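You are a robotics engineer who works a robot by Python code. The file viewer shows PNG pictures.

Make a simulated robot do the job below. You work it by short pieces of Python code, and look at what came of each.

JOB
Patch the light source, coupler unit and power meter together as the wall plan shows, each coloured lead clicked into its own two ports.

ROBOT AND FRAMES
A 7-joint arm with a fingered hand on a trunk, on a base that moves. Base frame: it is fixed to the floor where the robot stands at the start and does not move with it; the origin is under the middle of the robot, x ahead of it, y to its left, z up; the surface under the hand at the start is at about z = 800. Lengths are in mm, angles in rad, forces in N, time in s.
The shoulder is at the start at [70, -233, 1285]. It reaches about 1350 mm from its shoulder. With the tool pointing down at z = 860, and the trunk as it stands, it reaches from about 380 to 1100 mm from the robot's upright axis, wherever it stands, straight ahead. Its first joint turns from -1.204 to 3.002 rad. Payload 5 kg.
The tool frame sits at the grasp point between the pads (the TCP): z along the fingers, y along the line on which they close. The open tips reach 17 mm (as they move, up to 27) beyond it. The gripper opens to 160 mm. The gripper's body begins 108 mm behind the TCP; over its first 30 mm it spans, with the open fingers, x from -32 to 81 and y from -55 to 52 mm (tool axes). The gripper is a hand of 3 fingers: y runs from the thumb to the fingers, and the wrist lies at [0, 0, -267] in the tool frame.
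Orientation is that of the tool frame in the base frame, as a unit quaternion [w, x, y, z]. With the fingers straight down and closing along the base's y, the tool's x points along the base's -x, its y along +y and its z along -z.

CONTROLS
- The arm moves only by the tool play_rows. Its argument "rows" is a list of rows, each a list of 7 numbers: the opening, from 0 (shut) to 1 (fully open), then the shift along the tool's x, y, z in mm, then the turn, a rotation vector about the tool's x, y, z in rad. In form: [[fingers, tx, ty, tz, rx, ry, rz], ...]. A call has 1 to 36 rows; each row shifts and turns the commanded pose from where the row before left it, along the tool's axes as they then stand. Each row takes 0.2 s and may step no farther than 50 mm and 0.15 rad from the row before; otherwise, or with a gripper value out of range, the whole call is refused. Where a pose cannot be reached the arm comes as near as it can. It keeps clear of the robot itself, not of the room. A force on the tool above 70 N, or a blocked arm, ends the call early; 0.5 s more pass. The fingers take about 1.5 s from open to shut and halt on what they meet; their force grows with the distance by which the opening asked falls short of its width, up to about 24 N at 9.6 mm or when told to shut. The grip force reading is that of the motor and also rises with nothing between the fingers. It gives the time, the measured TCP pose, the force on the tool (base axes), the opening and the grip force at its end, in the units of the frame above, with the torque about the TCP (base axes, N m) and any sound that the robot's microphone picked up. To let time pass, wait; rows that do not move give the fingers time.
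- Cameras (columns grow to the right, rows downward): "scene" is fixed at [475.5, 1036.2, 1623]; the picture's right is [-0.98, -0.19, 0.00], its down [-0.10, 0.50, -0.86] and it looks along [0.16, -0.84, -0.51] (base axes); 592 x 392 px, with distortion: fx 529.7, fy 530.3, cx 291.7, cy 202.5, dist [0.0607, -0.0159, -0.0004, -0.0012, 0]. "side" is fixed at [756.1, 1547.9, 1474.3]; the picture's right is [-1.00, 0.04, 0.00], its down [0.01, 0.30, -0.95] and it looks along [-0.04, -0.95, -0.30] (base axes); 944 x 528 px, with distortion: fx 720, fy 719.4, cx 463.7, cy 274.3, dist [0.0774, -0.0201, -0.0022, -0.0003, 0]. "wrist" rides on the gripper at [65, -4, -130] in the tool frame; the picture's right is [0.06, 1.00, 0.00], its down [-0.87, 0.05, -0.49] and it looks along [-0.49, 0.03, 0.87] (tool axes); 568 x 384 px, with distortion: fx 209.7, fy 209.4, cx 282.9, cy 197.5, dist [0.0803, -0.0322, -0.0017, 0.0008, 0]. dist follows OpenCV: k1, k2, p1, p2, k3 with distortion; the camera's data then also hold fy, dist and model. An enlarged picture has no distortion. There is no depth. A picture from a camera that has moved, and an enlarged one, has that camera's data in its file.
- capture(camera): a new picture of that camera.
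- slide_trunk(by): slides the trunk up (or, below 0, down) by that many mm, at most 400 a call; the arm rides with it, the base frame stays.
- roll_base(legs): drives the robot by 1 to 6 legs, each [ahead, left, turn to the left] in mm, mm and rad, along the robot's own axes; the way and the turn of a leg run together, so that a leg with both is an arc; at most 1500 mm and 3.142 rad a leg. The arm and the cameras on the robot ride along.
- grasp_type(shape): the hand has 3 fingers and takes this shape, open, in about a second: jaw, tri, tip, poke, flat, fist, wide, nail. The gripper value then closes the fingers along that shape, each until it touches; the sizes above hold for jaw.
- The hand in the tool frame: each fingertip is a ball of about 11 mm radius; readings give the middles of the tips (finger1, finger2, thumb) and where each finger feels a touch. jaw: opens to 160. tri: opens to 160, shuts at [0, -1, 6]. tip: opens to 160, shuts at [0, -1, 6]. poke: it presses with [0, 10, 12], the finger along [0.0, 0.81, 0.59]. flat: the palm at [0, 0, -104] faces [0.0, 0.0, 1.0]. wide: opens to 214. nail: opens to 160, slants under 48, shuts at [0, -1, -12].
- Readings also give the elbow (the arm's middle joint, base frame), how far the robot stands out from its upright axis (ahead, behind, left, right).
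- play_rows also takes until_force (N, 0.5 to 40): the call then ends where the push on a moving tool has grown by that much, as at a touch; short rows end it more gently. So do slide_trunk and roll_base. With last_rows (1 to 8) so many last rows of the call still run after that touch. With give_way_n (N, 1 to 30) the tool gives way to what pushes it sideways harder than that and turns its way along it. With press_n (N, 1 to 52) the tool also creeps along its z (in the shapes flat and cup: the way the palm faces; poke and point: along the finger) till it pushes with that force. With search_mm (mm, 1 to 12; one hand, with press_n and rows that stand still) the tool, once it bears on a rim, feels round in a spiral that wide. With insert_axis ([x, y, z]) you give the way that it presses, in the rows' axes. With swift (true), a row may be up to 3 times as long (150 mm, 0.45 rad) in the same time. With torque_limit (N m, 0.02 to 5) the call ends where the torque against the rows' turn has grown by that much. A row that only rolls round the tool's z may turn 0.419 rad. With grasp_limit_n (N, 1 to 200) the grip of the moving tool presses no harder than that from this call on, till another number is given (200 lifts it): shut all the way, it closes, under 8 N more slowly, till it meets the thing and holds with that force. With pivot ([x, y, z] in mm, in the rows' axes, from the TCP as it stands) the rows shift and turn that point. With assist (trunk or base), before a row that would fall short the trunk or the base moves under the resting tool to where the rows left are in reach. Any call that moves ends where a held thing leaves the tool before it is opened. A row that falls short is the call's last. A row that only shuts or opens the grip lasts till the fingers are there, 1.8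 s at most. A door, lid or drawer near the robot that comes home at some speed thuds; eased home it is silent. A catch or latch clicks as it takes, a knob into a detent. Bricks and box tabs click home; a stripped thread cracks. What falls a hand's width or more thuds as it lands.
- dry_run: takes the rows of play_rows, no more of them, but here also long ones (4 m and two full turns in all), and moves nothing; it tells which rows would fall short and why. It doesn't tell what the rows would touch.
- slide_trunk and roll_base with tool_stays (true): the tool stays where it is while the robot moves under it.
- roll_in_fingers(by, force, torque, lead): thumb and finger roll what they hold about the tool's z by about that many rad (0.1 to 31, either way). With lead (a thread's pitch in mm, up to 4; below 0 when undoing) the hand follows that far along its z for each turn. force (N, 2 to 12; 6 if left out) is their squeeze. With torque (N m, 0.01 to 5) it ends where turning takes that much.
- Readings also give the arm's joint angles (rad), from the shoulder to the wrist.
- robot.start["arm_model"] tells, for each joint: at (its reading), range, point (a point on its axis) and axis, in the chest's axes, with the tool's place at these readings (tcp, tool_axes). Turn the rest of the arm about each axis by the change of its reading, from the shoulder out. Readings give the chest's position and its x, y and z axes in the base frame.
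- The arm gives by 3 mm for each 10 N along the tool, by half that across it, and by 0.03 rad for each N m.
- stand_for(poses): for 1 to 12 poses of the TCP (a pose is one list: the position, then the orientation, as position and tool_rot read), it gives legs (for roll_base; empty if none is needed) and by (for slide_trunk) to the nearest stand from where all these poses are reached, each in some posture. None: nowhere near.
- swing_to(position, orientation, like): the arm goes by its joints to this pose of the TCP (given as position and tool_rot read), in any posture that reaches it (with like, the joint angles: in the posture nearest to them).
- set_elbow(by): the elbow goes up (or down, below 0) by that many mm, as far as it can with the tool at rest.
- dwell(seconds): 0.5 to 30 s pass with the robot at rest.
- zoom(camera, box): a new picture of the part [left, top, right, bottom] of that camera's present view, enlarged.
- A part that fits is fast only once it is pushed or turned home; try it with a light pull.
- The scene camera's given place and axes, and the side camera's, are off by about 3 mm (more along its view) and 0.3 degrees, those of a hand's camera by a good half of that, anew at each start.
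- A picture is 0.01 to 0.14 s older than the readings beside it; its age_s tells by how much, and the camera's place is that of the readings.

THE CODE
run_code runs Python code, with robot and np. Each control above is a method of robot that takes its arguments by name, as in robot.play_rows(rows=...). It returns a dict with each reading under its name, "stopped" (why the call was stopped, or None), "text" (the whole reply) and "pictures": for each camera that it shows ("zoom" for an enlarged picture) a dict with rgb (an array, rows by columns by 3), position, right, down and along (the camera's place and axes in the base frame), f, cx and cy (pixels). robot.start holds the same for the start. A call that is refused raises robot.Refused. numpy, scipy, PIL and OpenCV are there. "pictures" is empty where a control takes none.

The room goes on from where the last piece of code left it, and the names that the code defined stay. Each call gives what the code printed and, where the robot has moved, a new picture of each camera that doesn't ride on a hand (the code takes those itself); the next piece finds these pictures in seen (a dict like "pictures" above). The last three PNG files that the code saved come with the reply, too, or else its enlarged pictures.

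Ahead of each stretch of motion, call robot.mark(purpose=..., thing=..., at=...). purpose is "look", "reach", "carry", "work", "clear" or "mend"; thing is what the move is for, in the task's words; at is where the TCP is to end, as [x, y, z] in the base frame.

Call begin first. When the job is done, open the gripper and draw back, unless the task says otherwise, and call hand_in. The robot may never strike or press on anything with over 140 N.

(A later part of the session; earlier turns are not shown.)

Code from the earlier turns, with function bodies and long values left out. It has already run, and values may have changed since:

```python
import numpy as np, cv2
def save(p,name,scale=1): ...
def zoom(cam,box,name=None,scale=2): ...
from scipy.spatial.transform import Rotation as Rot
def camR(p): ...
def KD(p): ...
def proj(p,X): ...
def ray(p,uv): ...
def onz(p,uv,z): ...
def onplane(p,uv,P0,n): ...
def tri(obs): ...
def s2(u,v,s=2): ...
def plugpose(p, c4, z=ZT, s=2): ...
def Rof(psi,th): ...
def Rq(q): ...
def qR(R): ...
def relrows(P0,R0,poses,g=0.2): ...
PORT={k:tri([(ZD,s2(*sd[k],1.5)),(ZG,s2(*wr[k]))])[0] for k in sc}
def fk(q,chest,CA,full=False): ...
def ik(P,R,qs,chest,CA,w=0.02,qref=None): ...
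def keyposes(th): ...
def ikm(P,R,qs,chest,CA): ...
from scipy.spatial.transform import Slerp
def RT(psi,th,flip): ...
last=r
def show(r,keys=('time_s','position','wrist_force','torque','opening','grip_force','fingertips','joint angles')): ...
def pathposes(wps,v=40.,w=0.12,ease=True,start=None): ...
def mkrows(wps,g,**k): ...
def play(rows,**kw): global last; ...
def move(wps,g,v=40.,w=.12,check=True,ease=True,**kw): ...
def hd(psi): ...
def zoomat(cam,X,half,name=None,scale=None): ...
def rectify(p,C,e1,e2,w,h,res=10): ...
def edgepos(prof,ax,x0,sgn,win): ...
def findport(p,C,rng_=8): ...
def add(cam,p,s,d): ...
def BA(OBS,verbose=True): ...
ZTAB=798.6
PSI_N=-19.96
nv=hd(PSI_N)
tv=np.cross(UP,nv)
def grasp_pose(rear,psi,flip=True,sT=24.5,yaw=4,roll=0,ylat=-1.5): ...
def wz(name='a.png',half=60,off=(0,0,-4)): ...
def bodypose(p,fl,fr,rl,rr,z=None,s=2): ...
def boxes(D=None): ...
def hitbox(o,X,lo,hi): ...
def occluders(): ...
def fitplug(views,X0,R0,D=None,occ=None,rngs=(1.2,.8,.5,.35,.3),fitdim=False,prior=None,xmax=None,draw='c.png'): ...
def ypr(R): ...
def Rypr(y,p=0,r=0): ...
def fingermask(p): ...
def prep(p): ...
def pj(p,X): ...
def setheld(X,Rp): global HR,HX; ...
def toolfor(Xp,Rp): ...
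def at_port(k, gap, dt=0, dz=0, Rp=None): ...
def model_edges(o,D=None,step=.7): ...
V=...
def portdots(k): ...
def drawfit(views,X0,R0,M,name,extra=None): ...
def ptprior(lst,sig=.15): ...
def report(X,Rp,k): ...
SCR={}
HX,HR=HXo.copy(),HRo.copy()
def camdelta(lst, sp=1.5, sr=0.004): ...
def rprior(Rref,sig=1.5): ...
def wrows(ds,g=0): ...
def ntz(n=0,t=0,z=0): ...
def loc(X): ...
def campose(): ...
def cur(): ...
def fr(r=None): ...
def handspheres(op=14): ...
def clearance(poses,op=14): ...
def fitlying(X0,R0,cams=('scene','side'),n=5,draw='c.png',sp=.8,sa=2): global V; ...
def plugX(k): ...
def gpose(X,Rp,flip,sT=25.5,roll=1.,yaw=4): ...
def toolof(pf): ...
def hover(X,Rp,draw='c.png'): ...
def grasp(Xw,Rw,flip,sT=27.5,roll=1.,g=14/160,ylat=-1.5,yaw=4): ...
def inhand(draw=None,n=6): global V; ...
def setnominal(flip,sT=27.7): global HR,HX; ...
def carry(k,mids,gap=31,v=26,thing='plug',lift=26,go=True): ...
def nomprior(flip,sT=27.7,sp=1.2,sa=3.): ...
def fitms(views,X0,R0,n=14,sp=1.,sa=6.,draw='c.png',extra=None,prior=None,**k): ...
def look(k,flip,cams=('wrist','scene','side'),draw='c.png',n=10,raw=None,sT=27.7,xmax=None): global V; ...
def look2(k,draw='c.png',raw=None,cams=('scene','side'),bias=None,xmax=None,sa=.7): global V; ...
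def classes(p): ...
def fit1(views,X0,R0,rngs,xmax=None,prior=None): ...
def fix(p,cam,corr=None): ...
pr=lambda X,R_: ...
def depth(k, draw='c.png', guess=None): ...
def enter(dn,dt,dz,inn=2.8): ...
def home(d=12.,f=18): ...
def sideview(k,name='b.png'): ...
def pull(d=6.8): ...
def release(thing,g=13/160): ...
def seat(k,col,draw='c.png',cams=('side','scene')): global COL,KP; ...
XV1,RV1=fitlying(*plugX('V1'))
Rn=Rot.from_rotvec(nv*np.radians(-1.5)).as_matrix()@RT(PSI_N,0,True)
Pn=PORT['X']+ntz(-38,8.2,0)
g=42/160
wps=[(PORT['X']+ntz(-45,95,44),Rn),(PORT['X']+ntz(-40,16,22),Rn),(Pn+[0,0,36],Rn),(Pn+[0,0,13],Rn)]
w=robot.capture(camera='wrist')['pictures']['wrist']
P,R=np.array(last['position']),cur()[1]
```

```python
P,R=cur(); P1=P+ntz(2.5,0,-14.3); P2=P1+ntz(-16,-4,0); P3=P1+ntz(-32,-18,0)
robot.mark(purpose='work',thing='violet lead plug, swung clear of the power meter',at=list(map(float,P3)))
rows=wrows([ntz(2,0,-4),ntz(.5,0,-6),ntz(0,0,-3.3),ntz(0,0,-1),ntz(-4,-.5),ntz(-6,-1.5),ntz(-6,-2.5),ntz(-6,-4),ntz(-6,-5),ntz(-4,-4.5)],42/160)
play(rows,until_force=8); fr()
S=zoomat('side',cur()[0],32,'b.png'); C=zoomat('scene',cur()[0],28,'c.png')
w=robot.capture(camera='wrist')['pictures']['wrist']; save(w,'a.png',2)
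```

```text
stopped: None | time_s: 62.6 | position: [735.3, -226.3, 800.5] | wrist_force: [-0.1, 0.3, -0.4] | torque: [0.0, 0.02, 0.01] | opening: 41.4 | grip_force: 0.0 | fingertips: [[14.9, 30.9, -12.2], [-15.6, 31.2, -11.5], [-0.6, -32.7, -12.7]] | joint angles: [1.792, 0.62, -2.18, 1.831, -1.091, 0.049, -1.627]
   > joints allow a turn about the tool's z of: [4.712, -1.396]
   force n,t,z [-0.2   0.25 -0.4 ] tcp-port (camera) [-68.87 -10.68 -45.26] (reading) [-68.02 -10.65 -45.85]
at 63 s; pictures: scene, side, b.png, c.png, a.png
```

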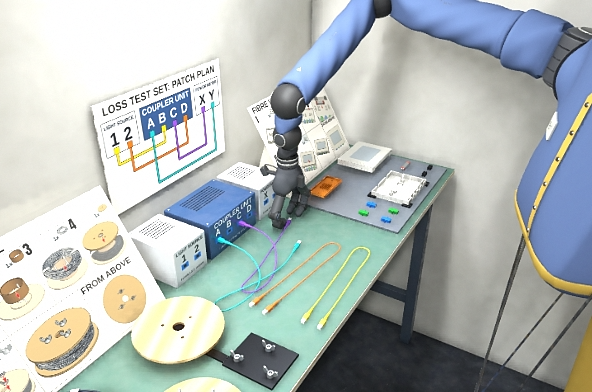

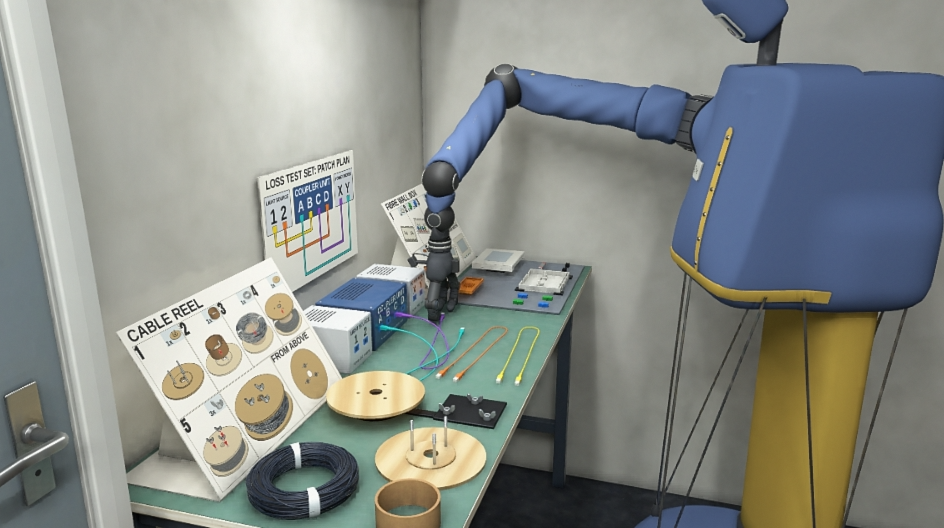

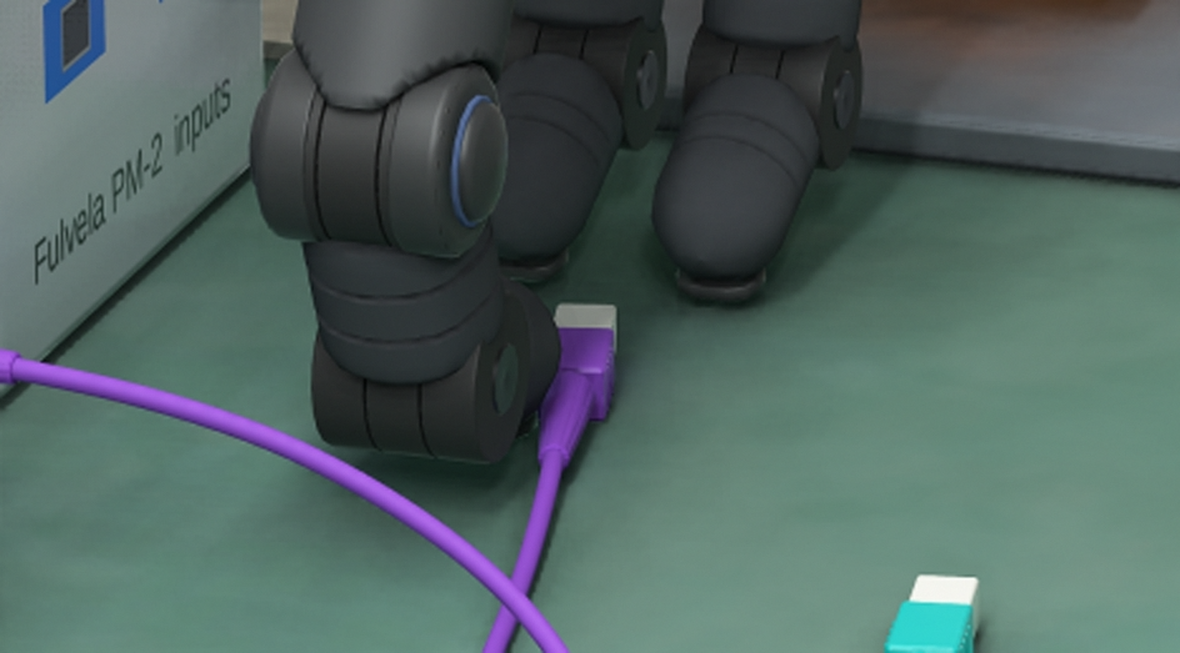

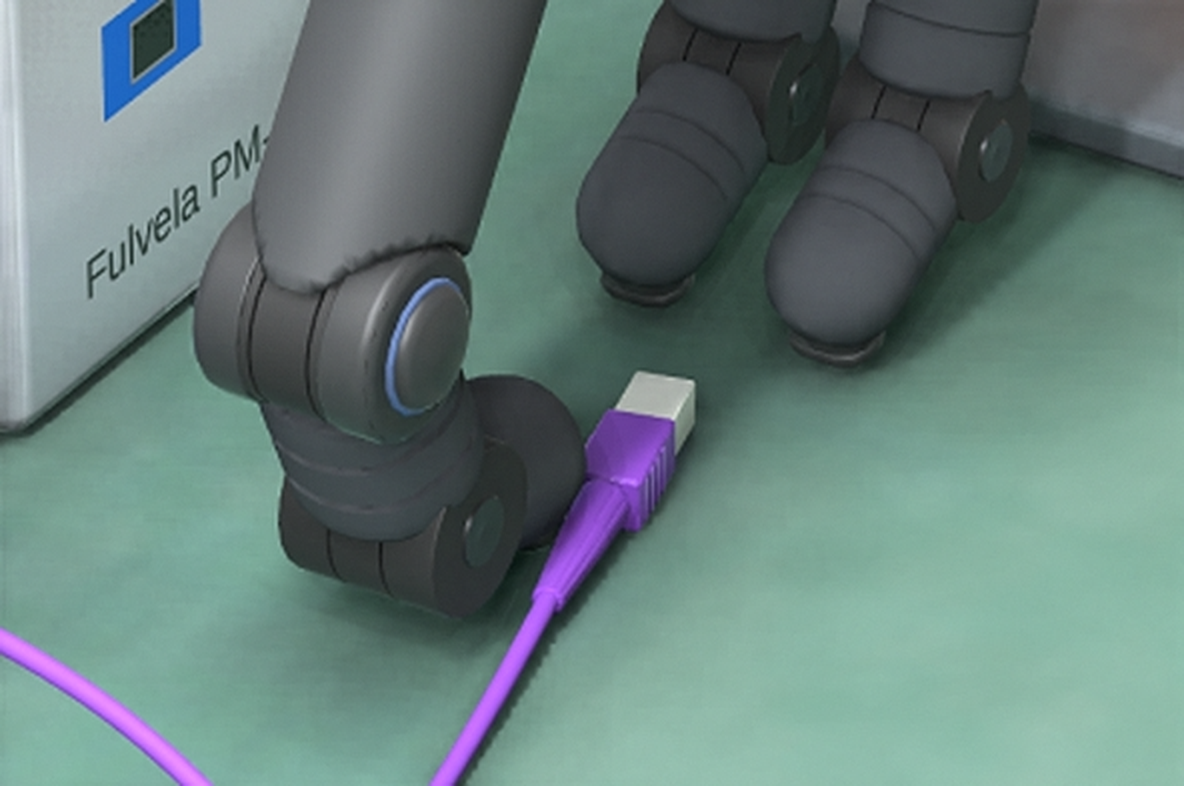

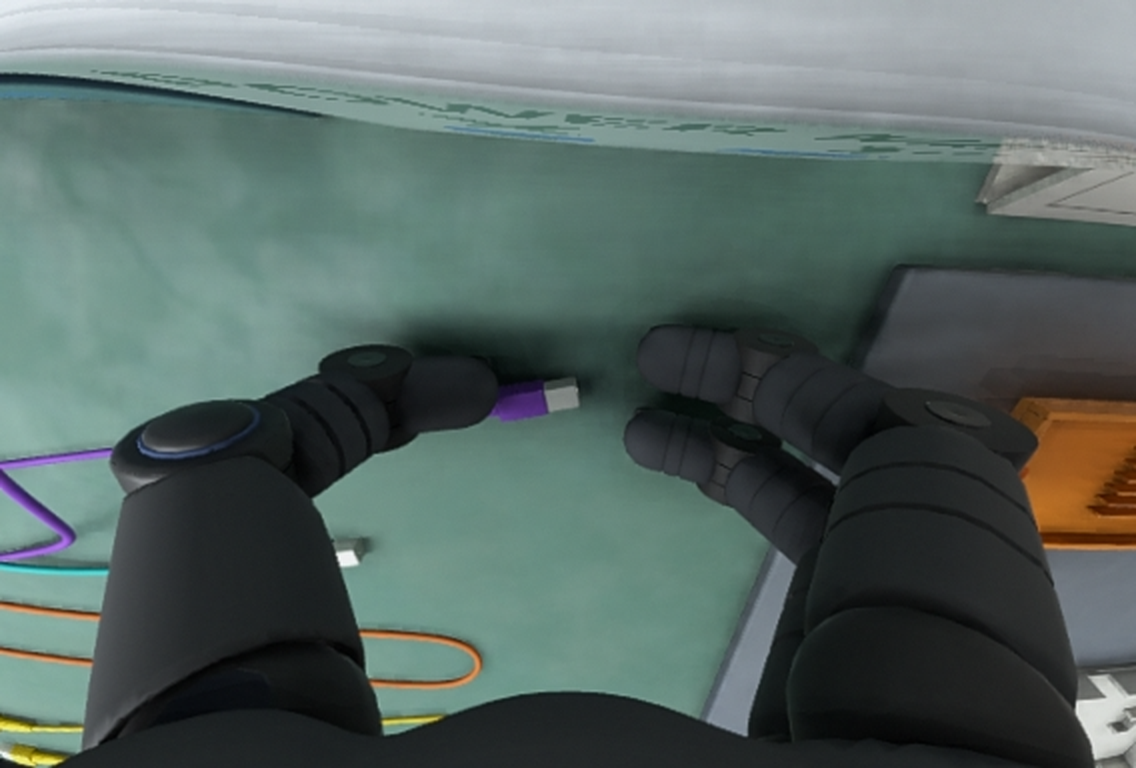

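```python
Cf=fix(C,'scene'); X0=onz(Cf,s2(644,415),ZTAB+8.2); X0[2]=ZTAB+4.2; e=onz(Cf,s2(547,600),ZTAB+4); psi0=np.degrees(np.arctan2(*(X0-e)[1::-1])); print(loc(X0),psi0)
XV1,RV1=fitlying(X0,Rypr(psi0),cams=('scene','side','wrist')); print(loc(XV1))
Pg,Rg=gpose(XV1,RV1,True,sT=28.5); print(clearance([(Pg,Rg),(Pg-nv*12,Rg)]))
```

```text
[-74.99  -5.94 -43.55] -96.93093239403665
   206 [ 730.72 -217.94  803.34] [-96.09  -0.84   0.32] [148, 142, 129]
   200 [ 730.58 -219.71  803.01] [-96.4    0.39   1.04] [178, 139, 77]
   195 [ 730.57 -219.99  802.92] [-96.37  -0.29   1.42] [180, 143, 74]
[-75.18  -4.35 -43.01]
[ 5. 17.]
at 63 s; pictures: c.png
```

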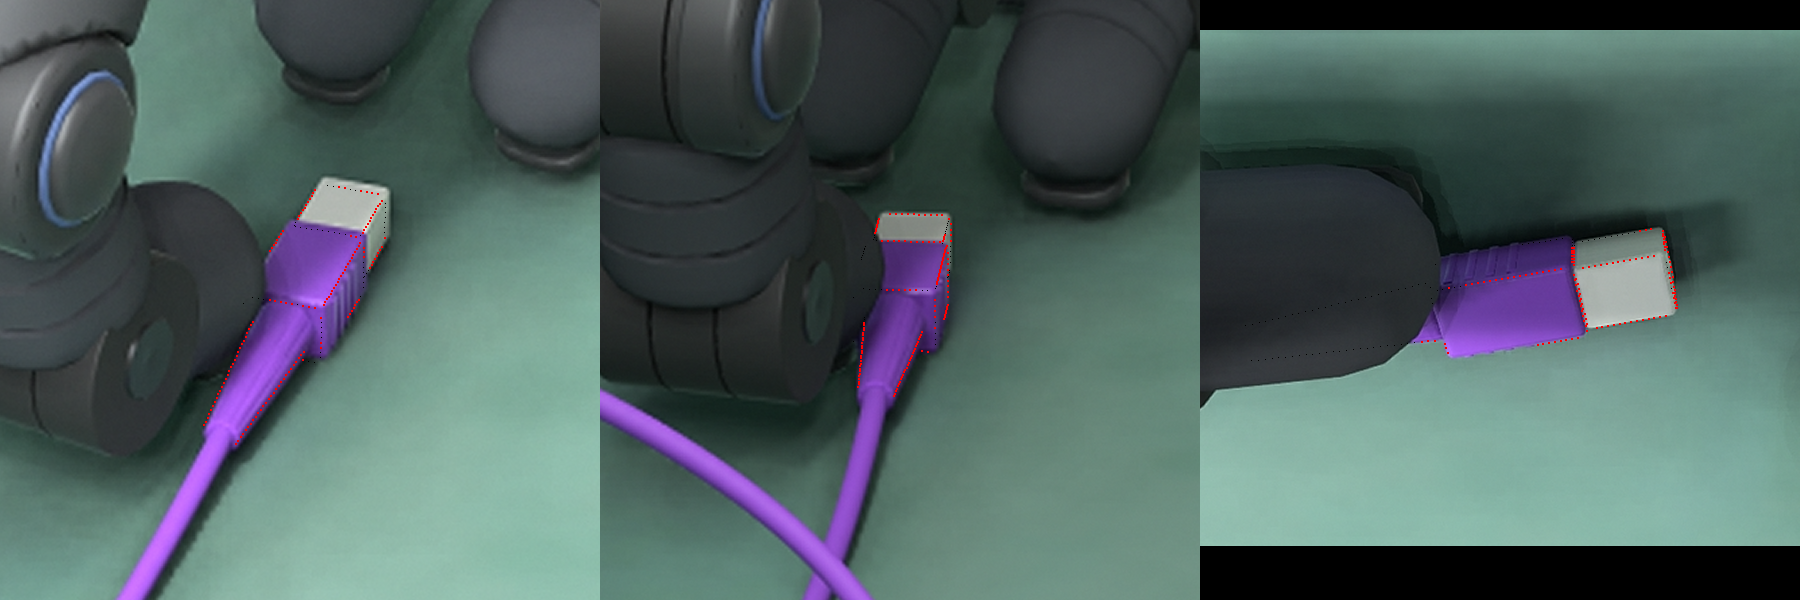

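```python
P,R=cur(); Xp=np.array([730.6,-219.8,802.8])-nv*7; Rp=Rypr(-98)
Pg,Rg=gpose(Xp,Rp,True,sT=28.5); Pg[2]=800.3
pre=[(P+ntz(-3.5),R),(P+ntz(-7),R),(P+ntz(-7),R),(P+ntz(-5.5,0,3),R),(P+ntz(-5,0,10),R)]
Rm=Slerp([0,1],Rot.from_matrix([R,Rg]))(.5).as_matrix()
poses=pre+pathposes([(Pg+ntz(-1,-8,20),Rm),(Pg+[0,0,13],Rg)],v=20,w=.13,start=pre[-1])
rows=relrows(P,R,poses,42/160)
for row in rows[5:]: row[0]=14/160
print(clearance(poses[:9],42),clearance(poses[9:],14)); print(robot.dry_run(rows=rows)['text'][:60])
robot.mark(purpose='reach',thing='violet lead plug',at=list(map(float,Pg)))
play(rows); fr()
XV1,RV1=fitlying(Xp,Rp,cams=('scene','side'),draw='b.png',sp=1.5,sa=3,n=8)
Xw,Rw=hover(XV1+[0,1,1.8],RV1); print(Xw-XV1)
```

```text
[12. 13. 13. 15. 22. 24. 26. 29. 33.] [36. 37. 32. 28. 23. 19. 16. 13. 11. 10.]
every row is in reach
fingertips at the last pose, as now be
stopped: None | time_s: 66.8 | position: [727.6, -188.1, 812.9] | wrist_force: [0.3, 0.0, -0.6] | torque: [-0.03, -0.02, 0.04] | opening: 13.8 | grip_force: 0.0 | fingertips: [[14.3, 17.5, -11.6], [-15.0, 16.8, -12.2], [0.7, -18.6, -12.9]] | joint angles: [1.682, 0.639, -1.99, 1.857, -1.208, -0.038, -0.161]
   > joints allow a turn about the tool's z of: [3.142, -2.967]
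   force n,t,z [ 0.28  0.1  -0.6 ] tcp-port (camera) [-88.32  21.92 -32.89] (reading) [-88.3   22.63 -33.45]
   109 [ 722.92 -215.32  804.42] [-100.39    2.08   -2.54] [83, 96]
   99 [ 724.27 -213.08  802.99] [-97.94  -2.02   8.75] [69, 96]
   87 [ 723.2  -219.08  803.  ] [-98.8   -2.08 -15.16] [69, 76]
   134 [ 724.31 -213.77  797.88] [-98.97 -11.81   6.9 ] [173]
   134 [ 723.66 -216.08  803.86] [-99.5   -0.75   0.05] [161]
   117 [ 723.92 -214.76  804.75] [-99.45   2.88   1.32] [135]
[ 1.39  1.55 -6.54]
at 67 s; pictures: scene, side, b.png, c.png
```

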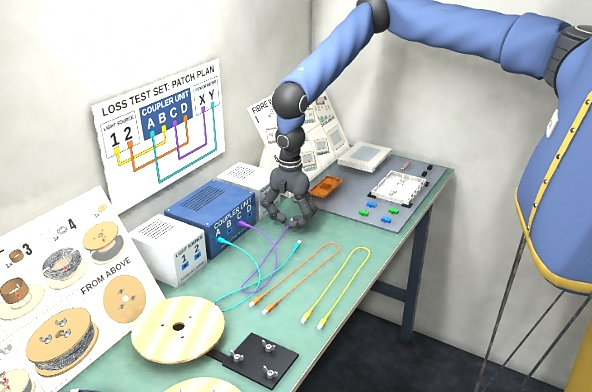

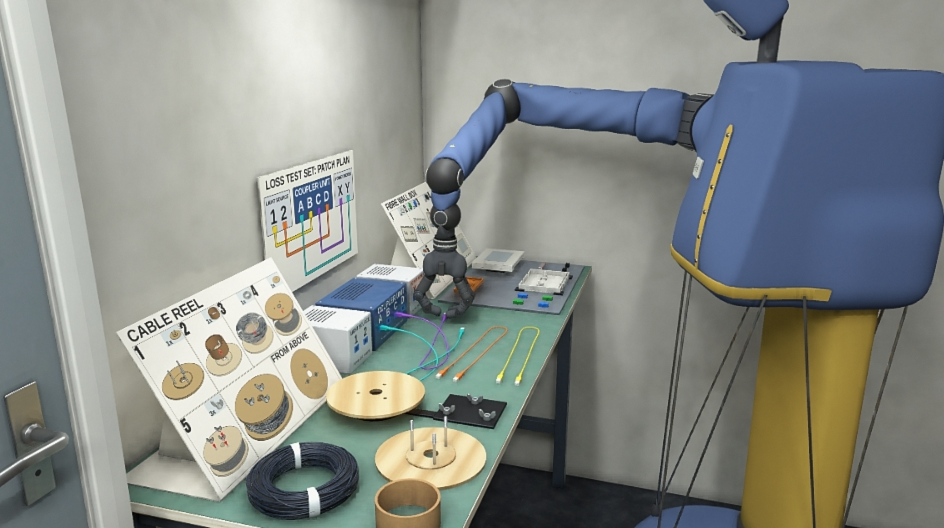

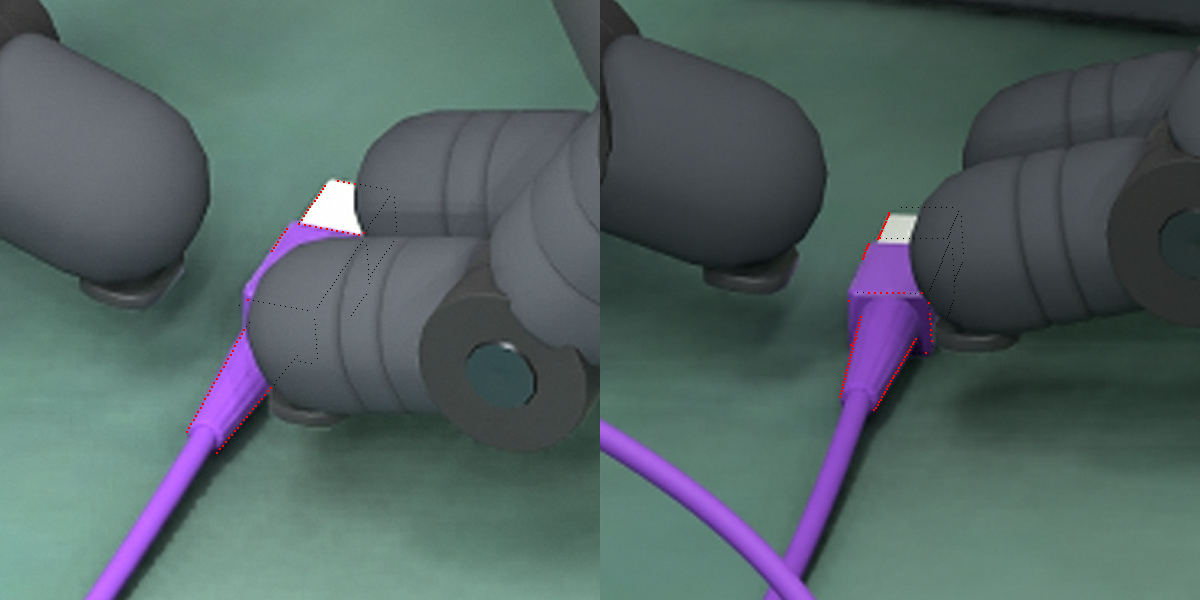

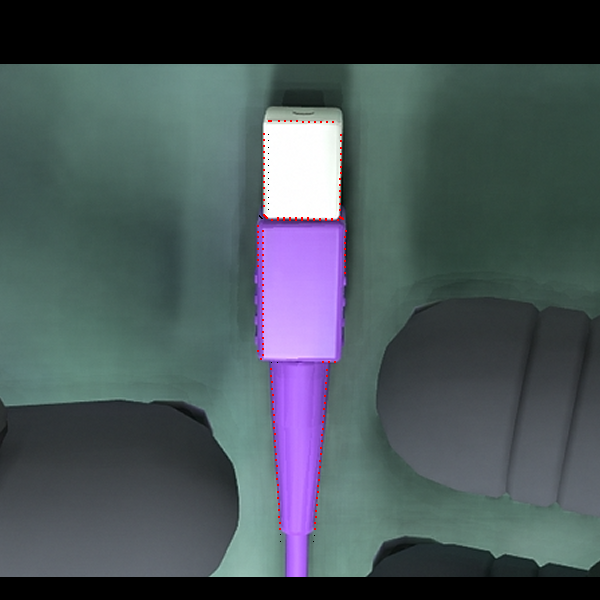

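```python
def fitlying(X0,R0,cams=('scene','side'),n=6,draw='c.png',sp=.8,sa=2):
    global V
    V=[fix(zoomat(c,X0-R0[:,0]*12,{'wrist':66,'scene':22,'side':30}[c]),c) for c in cams]
    z0,sz=(804.2,1.) if cams==('wrist',) else (802.85,.3)
    pr=lambda X,R_: np.r_[(X[2]-z0)/sz,ypr(R_)[1]/1.,ypr(R_)[2]/2.]
    X0=np.array([X0[0],X0[1],z0])
    return fitms(V,X0,R0,n=n,sp=sp,sa=sa,draw=draw,prior=pr)
Xw,Rw=hover(np.array([723.66,-216.08,803.86]),Rypr(-99.5))
def grasp(Xw,Rw,flip,sT=28.3,roll=1.,g=14/160,ylat=-1.5,yaw=4):
    psi=ypr(Rw)[0]; Pg,Rg=grasp_pose(Xw-hd(psi)*16.7,psi,flip,sT=sT,roll=roll,ylat=ylat,yaw=yaw); Pg[2]=Xw[2]-4.2
    move([(Pg+[0,0,2.5],Rg)],g,v=5,ease=False)
    play([[g,0,0,0,0,0,0]]*3,press_n=3)
    if last['wrist_force'][2]<1.2: play([[g,0,0,0,0,0,0]]*2,press_n=3)
    P,R=cur(); print('   plug in tool before shutting',R.T@(Xw-P))
    play([[0,0,0,0,0,0,0]]*2,press_n=3,grasp_limit_n=5)
assert abs(ypr(Rw)[1])<3 and abs(Xw[2]-804)<1.5
grasp(Xw,Rw,True,roll=0)
X,Rp=look(None,True,cams=('wrist',),sT=28.3,draw='a.png')
```

```text
134 [ 723.65 -216.15  804.07] [-99.47  -0.28  -0.05] [164]
   134 [ 723.65 -216.15  804.04] [-99.47  -0.29  -0.07] [164]
   133 [ 723.65 -216.15  804.08] [-99.46  -0.3   -0.03] [164]
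stopped: None | time_s: 67.9 | position: [727.3, -187.8, 801.5] | wrist_force: [0.6, -0.5, -0.9] | torque: [-0.01, -0.01, -0.02] | opening: 13.8 | grip_force: 0.0 | fingertips: [[14.3, 17.5, -11.6], [-15.0, 16.8, -12.2], [0.7, -18.6, -12.9]] | joint angles: [1.665, 0.63, -1.988, 1.834, -1.208, -0.026, -0.15]
   > joints allow a turn about the tool's z of: [3.142, -2.967]
   err [ 0.18 -0.75  0.23] [-0.08  0.01 -0.01] rows 3
stopped: None | time_s: 68.8 | position: [729.0, -188.6, 799.5] | wrist_force: [-0.2, 0.2, 1.2] | torque: [0.02, 0.01, 0.0] | opening: 13.8 | grip_force: 0.0 | fingertips: [[14.3, 17.5, -11.6], [-15.0, 16.8, -12.2], [0.7, -18.6, -12.9]] | joint angles: [1.662, 0.63, -1.99, 1.831, -1.206, -0.028, -0.152]
   > mean force: [-0.06, -0.06, -0.09]
   > touch: [-, -, [0.5, -18.7, -1.7]]
   > joints allow a turn about the tool's z of: [3.142, -2.967]
   plug in tool before shutting [28.71 -3.32 -5.06]
stopped: None | time_s: 70.8 | position: [728.1, -188.1, 798.7] | wrist_force: [0.6, 0.8, 2.7] | torque: [0.05, -0.01, 0.01] | opening: 1.8 | grip_force: 5.2 | fingertips: [[15.0, 10.5, -11.7], [-14.4, 10.0, -12.2], [-0.2, -11.2, -14.7]] | joint angles: [1.66, 0.63, -1.99, 1.833, -1.204, -0.03, -0.152]
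   > mean force: [0.51, 0.37, 2.5]
   > touch: [[14.2, 3.1, -9.8], [-13.3, 3.0, -5.4], [3.2, -3.9, -5.6]]
   > joints allow a turn about the tool's z of: [3.142, -2.967]
   95 [ 725.04 -216.87  804.43] [-95.84   3.16   0.75] [139]
   94 [ 725.03 -216.87  804.4 ] [-95.83   3.07   0.69] [145]
   94 [ 724.99 -217.    805.08] [-95.88   1.11   0.91] [143]
in hand [28.14 -4.82 -6.31] [7.65 3.02 0.67]
at 71 s; pictures: scene, side, c.png, a.png
```

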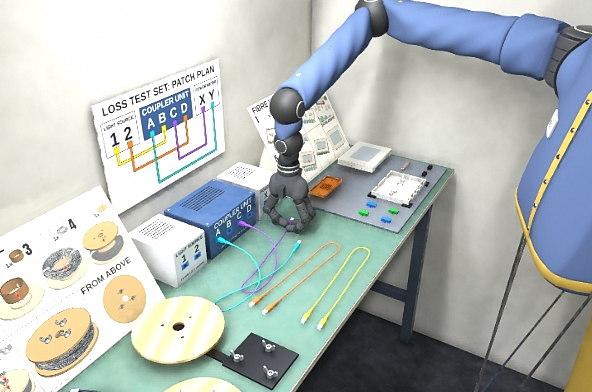

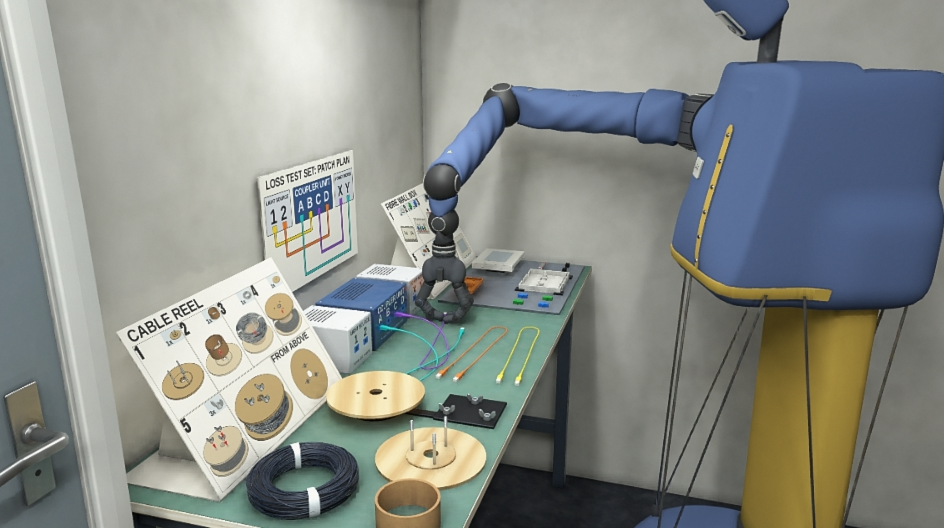

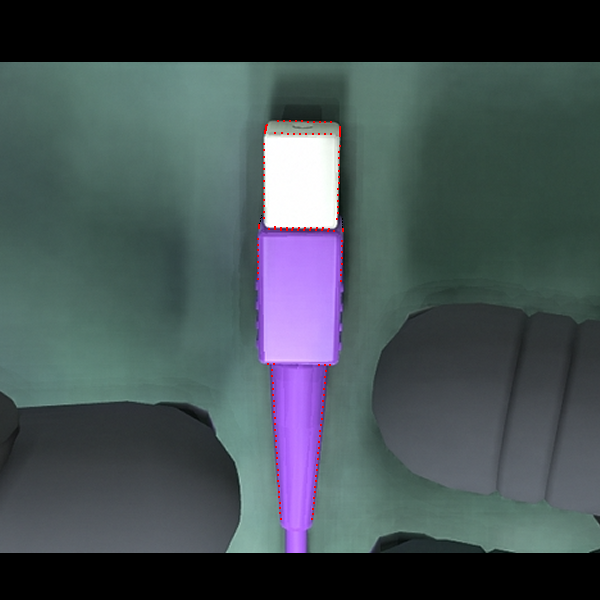

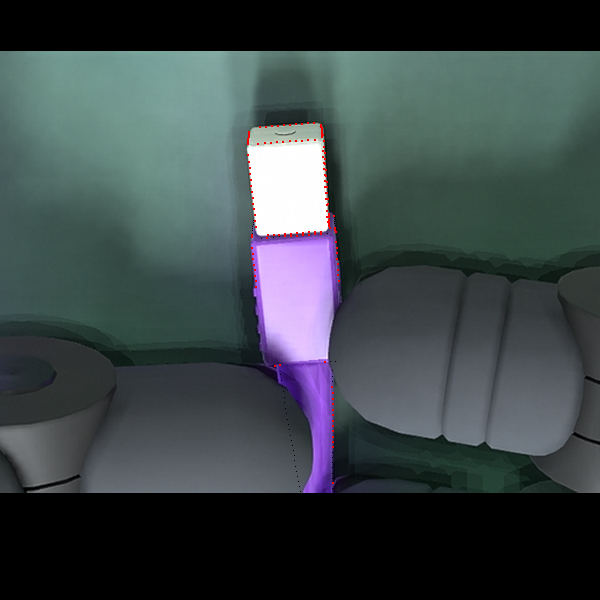

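```python
def setnominal(flip,sT=28.2):
    global HX,HR
    s=1 if flip else -1
    HX=np.array([s*sT,-4.7,-3.9]); HR=np.diag([s,-s,-1.])@Rypr(s*5.5,1,-s*3.5)
setnominal(True); KP='X'
carry('X',[(PORT['X']+ntz(-84,10,-6),.45),(PORT['X']+ntz(-70,1,-2),.85)],gap=31,lift=22,v=20,thing='violet lead plug')
X,Rp=look('X',True,sT=28.2,raw={'side':'b.png'})
w=robot.capture(camera='wrist')['pictures']['wrist']; save(w,'a.png',2)
```

```text
clearance [14. 14. 14. 15. 16. 17. 19. 22. 25. 29. 31. 34. 36. 38. 38. 35.]
stopped: None | time_s: 74.5 | position: [747.2, -219.1, 842.6] | wrist_force: [-0.8, 0.8, -0.1] | torque: [0.01, -0.01, -0.02] | opening: 0.1 | grip_force: 13.5 | fingertips: [[15.0, 10.5, -11.7], [-14.5, 8.9, -12.3], [0.5, -12.0, -13.3]] | joint angles: [1.789, 0.684, -2.087, 1.833, -1.112, 0.091, -1.576]
   > touch: [[13.8, 3.2, -5.5], [-13.1, 1.7, -2.6], [3.7, -3.6, -4.5]]
   > joints allow a turn about the tool's z of: [4.538, -1.571]
   force n,t,z [-1.03  0.48 -0.1 ] tcp-port (camera) [-60.53  -1.29  -3.25] (reading) [-59.29   0.18  -3.75]
   122 [ 772.66 -229.18  846.3 ] [-20.72   0.64  -3.73] [140, 21, 40]
   122 [ 772.68 -229.19  846.31] [-20.62   1.11  -3.32] [132, 21, 50]
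   121 [ 772.66 -229.18  846.25] [-20.65   1.    -3.86] [138, 21, 45]
in hand [28.32 -3.58 -3.82] [ 4.73  2.03 -7.  ]
tip-port n,t,z [-21.07  -0.75   0.07] angles [-0.76  0.64 -3.73]
at 74 s; pictures: scene, side, b.png, c.png, a.png
```

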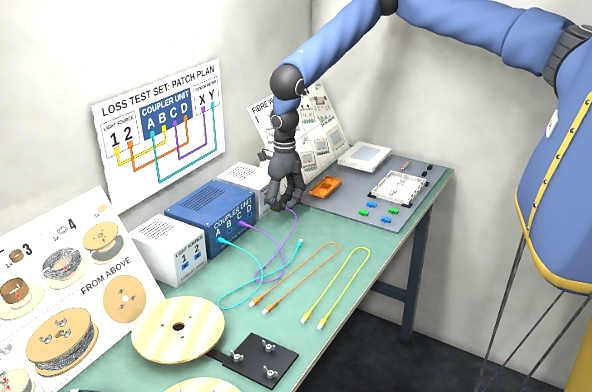

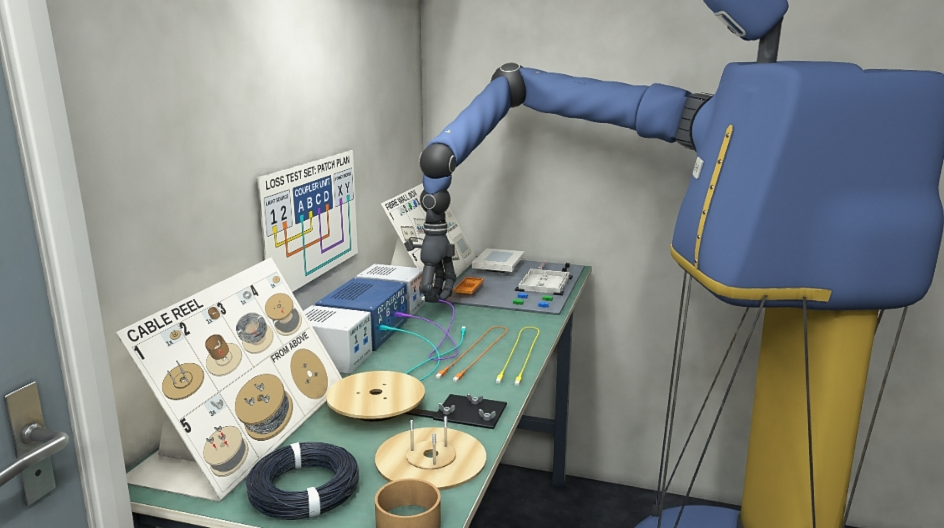

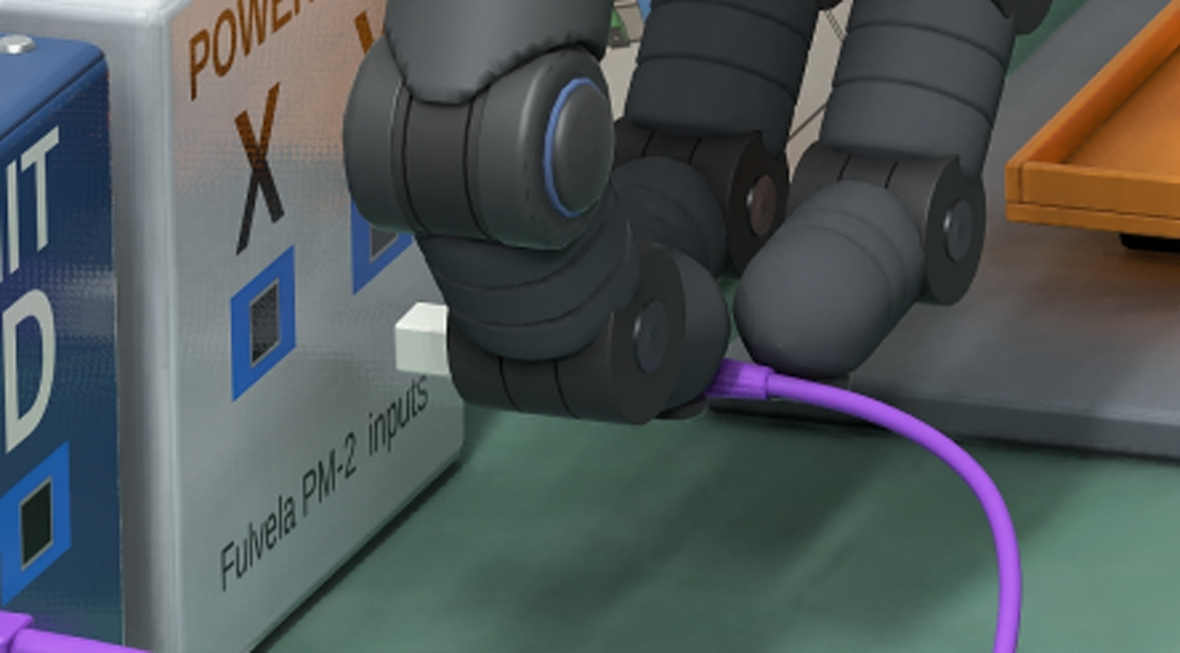

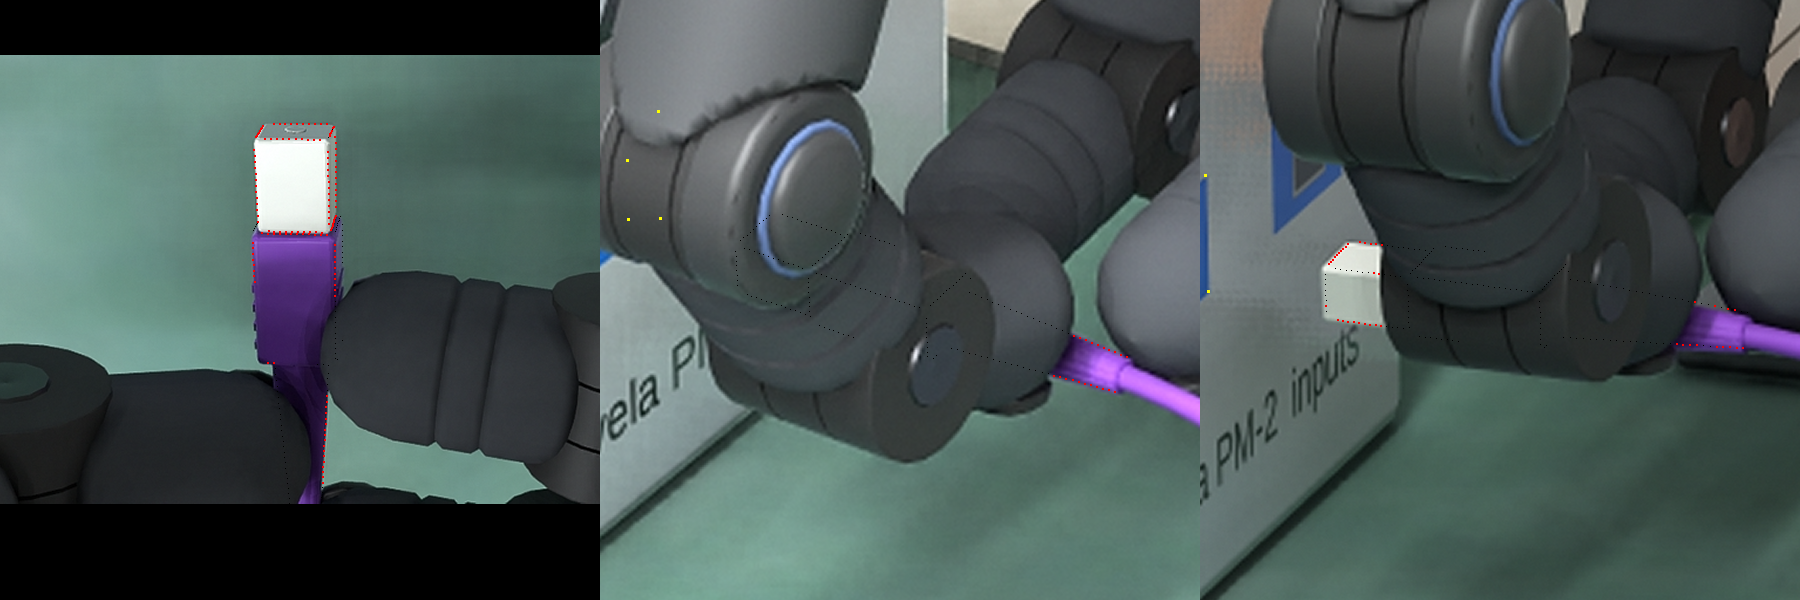

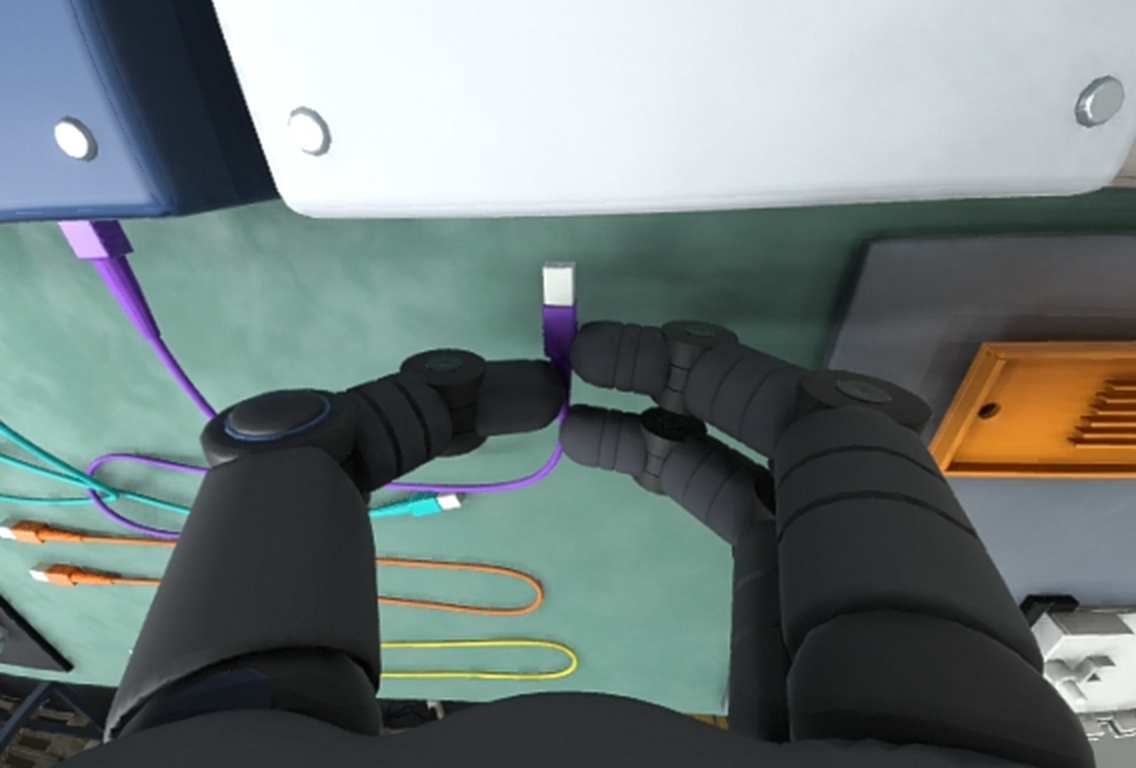

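```python
d=SCR['pFL']-PORT['X']; SCR['pFR']=SCR['pFL']-tv*(2*(d@tv-.35+23)); print(d@tv)
Rt=Rypr(PSI_N,0,-1.5)
Pe,Re=at_port('X',13.4,dt=1.1,dz=.7,Rp=Rt)
robot.mark(purpose='work',thing='violet lead plug into port X',at=list(map(float,at_port('X',0)[0])))
move([(Pe,Re)],0,v=6,w=.05); fr()
X,Rp=look2('X',bias=ntz(.6,-1.3,-.7),sa=1.5)
Wl1=fix(zoomat('wrist',SCR['pFL'],47,'a.png'),'wrist'); print(proj(Wl1,SCR['pFL'])*2)
Wl2=fix(zoomat('wrist',SCR['pFR'],47,'b.png'),'wrist'); print(proj(Wl2,SCR['pFR'])*2)
```

```text
25.581662584472976
stopped: None | time_s: 76.0 | position: [764.3, -224.9, 842.9] | wrist_force: [-0.2, -0.5, 0.2] | torque: [0.01, 0.01, -0.02] | opening: 0.1 | grip_force: 14.2 | fingertips: [[15.0, 10.5, -11.7], [-14.5, 8.9, -12.3], [0.5, -12.0, -13.3]] | joint angles: [1.791, 0.695, -2.094, 1.792, -1.075, 0.122, -1.63]
   > touch: [[13.1, 3.3, -4.8], [-12.3, 2.3, -2.7], [4.7, -3.3, -4.6]]
   > joints allow a turn about the tool's z of: [4.712, -1.396]
   err [-0.29 -0.12 -0.27] [-0.04  0.08 -0.07] rows 6
   force n,t,z [-0.02 -0.54  0.2 ] tcp-port (camera) [-42.26  -0.06  -2.48] (reading) [-41.24   0.56  -3.45]
by the arm: tip-port n,t,z [-2.18 -0.45 -0.31] angles [-0.07 -0.06 -1.56]
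   55 [ 790.4  -236.01  846.18] [-19.75   0.68  -1.65] [22, 62]
   54 [ 790.41 -235.94  846.19] [-19.63   0.72  -1.72] [22, 62]
   54 [ 790.41 -236.04  846.16] [-19.72   0.69  -1.85] [21, 63]
tip-port n,t,z [-2.06 -0.93 -0.05] angles [ 0.21  0.68 -1.65]
[[557.56 416.52]]
[[555.41 436.76]]
at 76 s; pictures: scene, side, c.png, a.png, b.png
```

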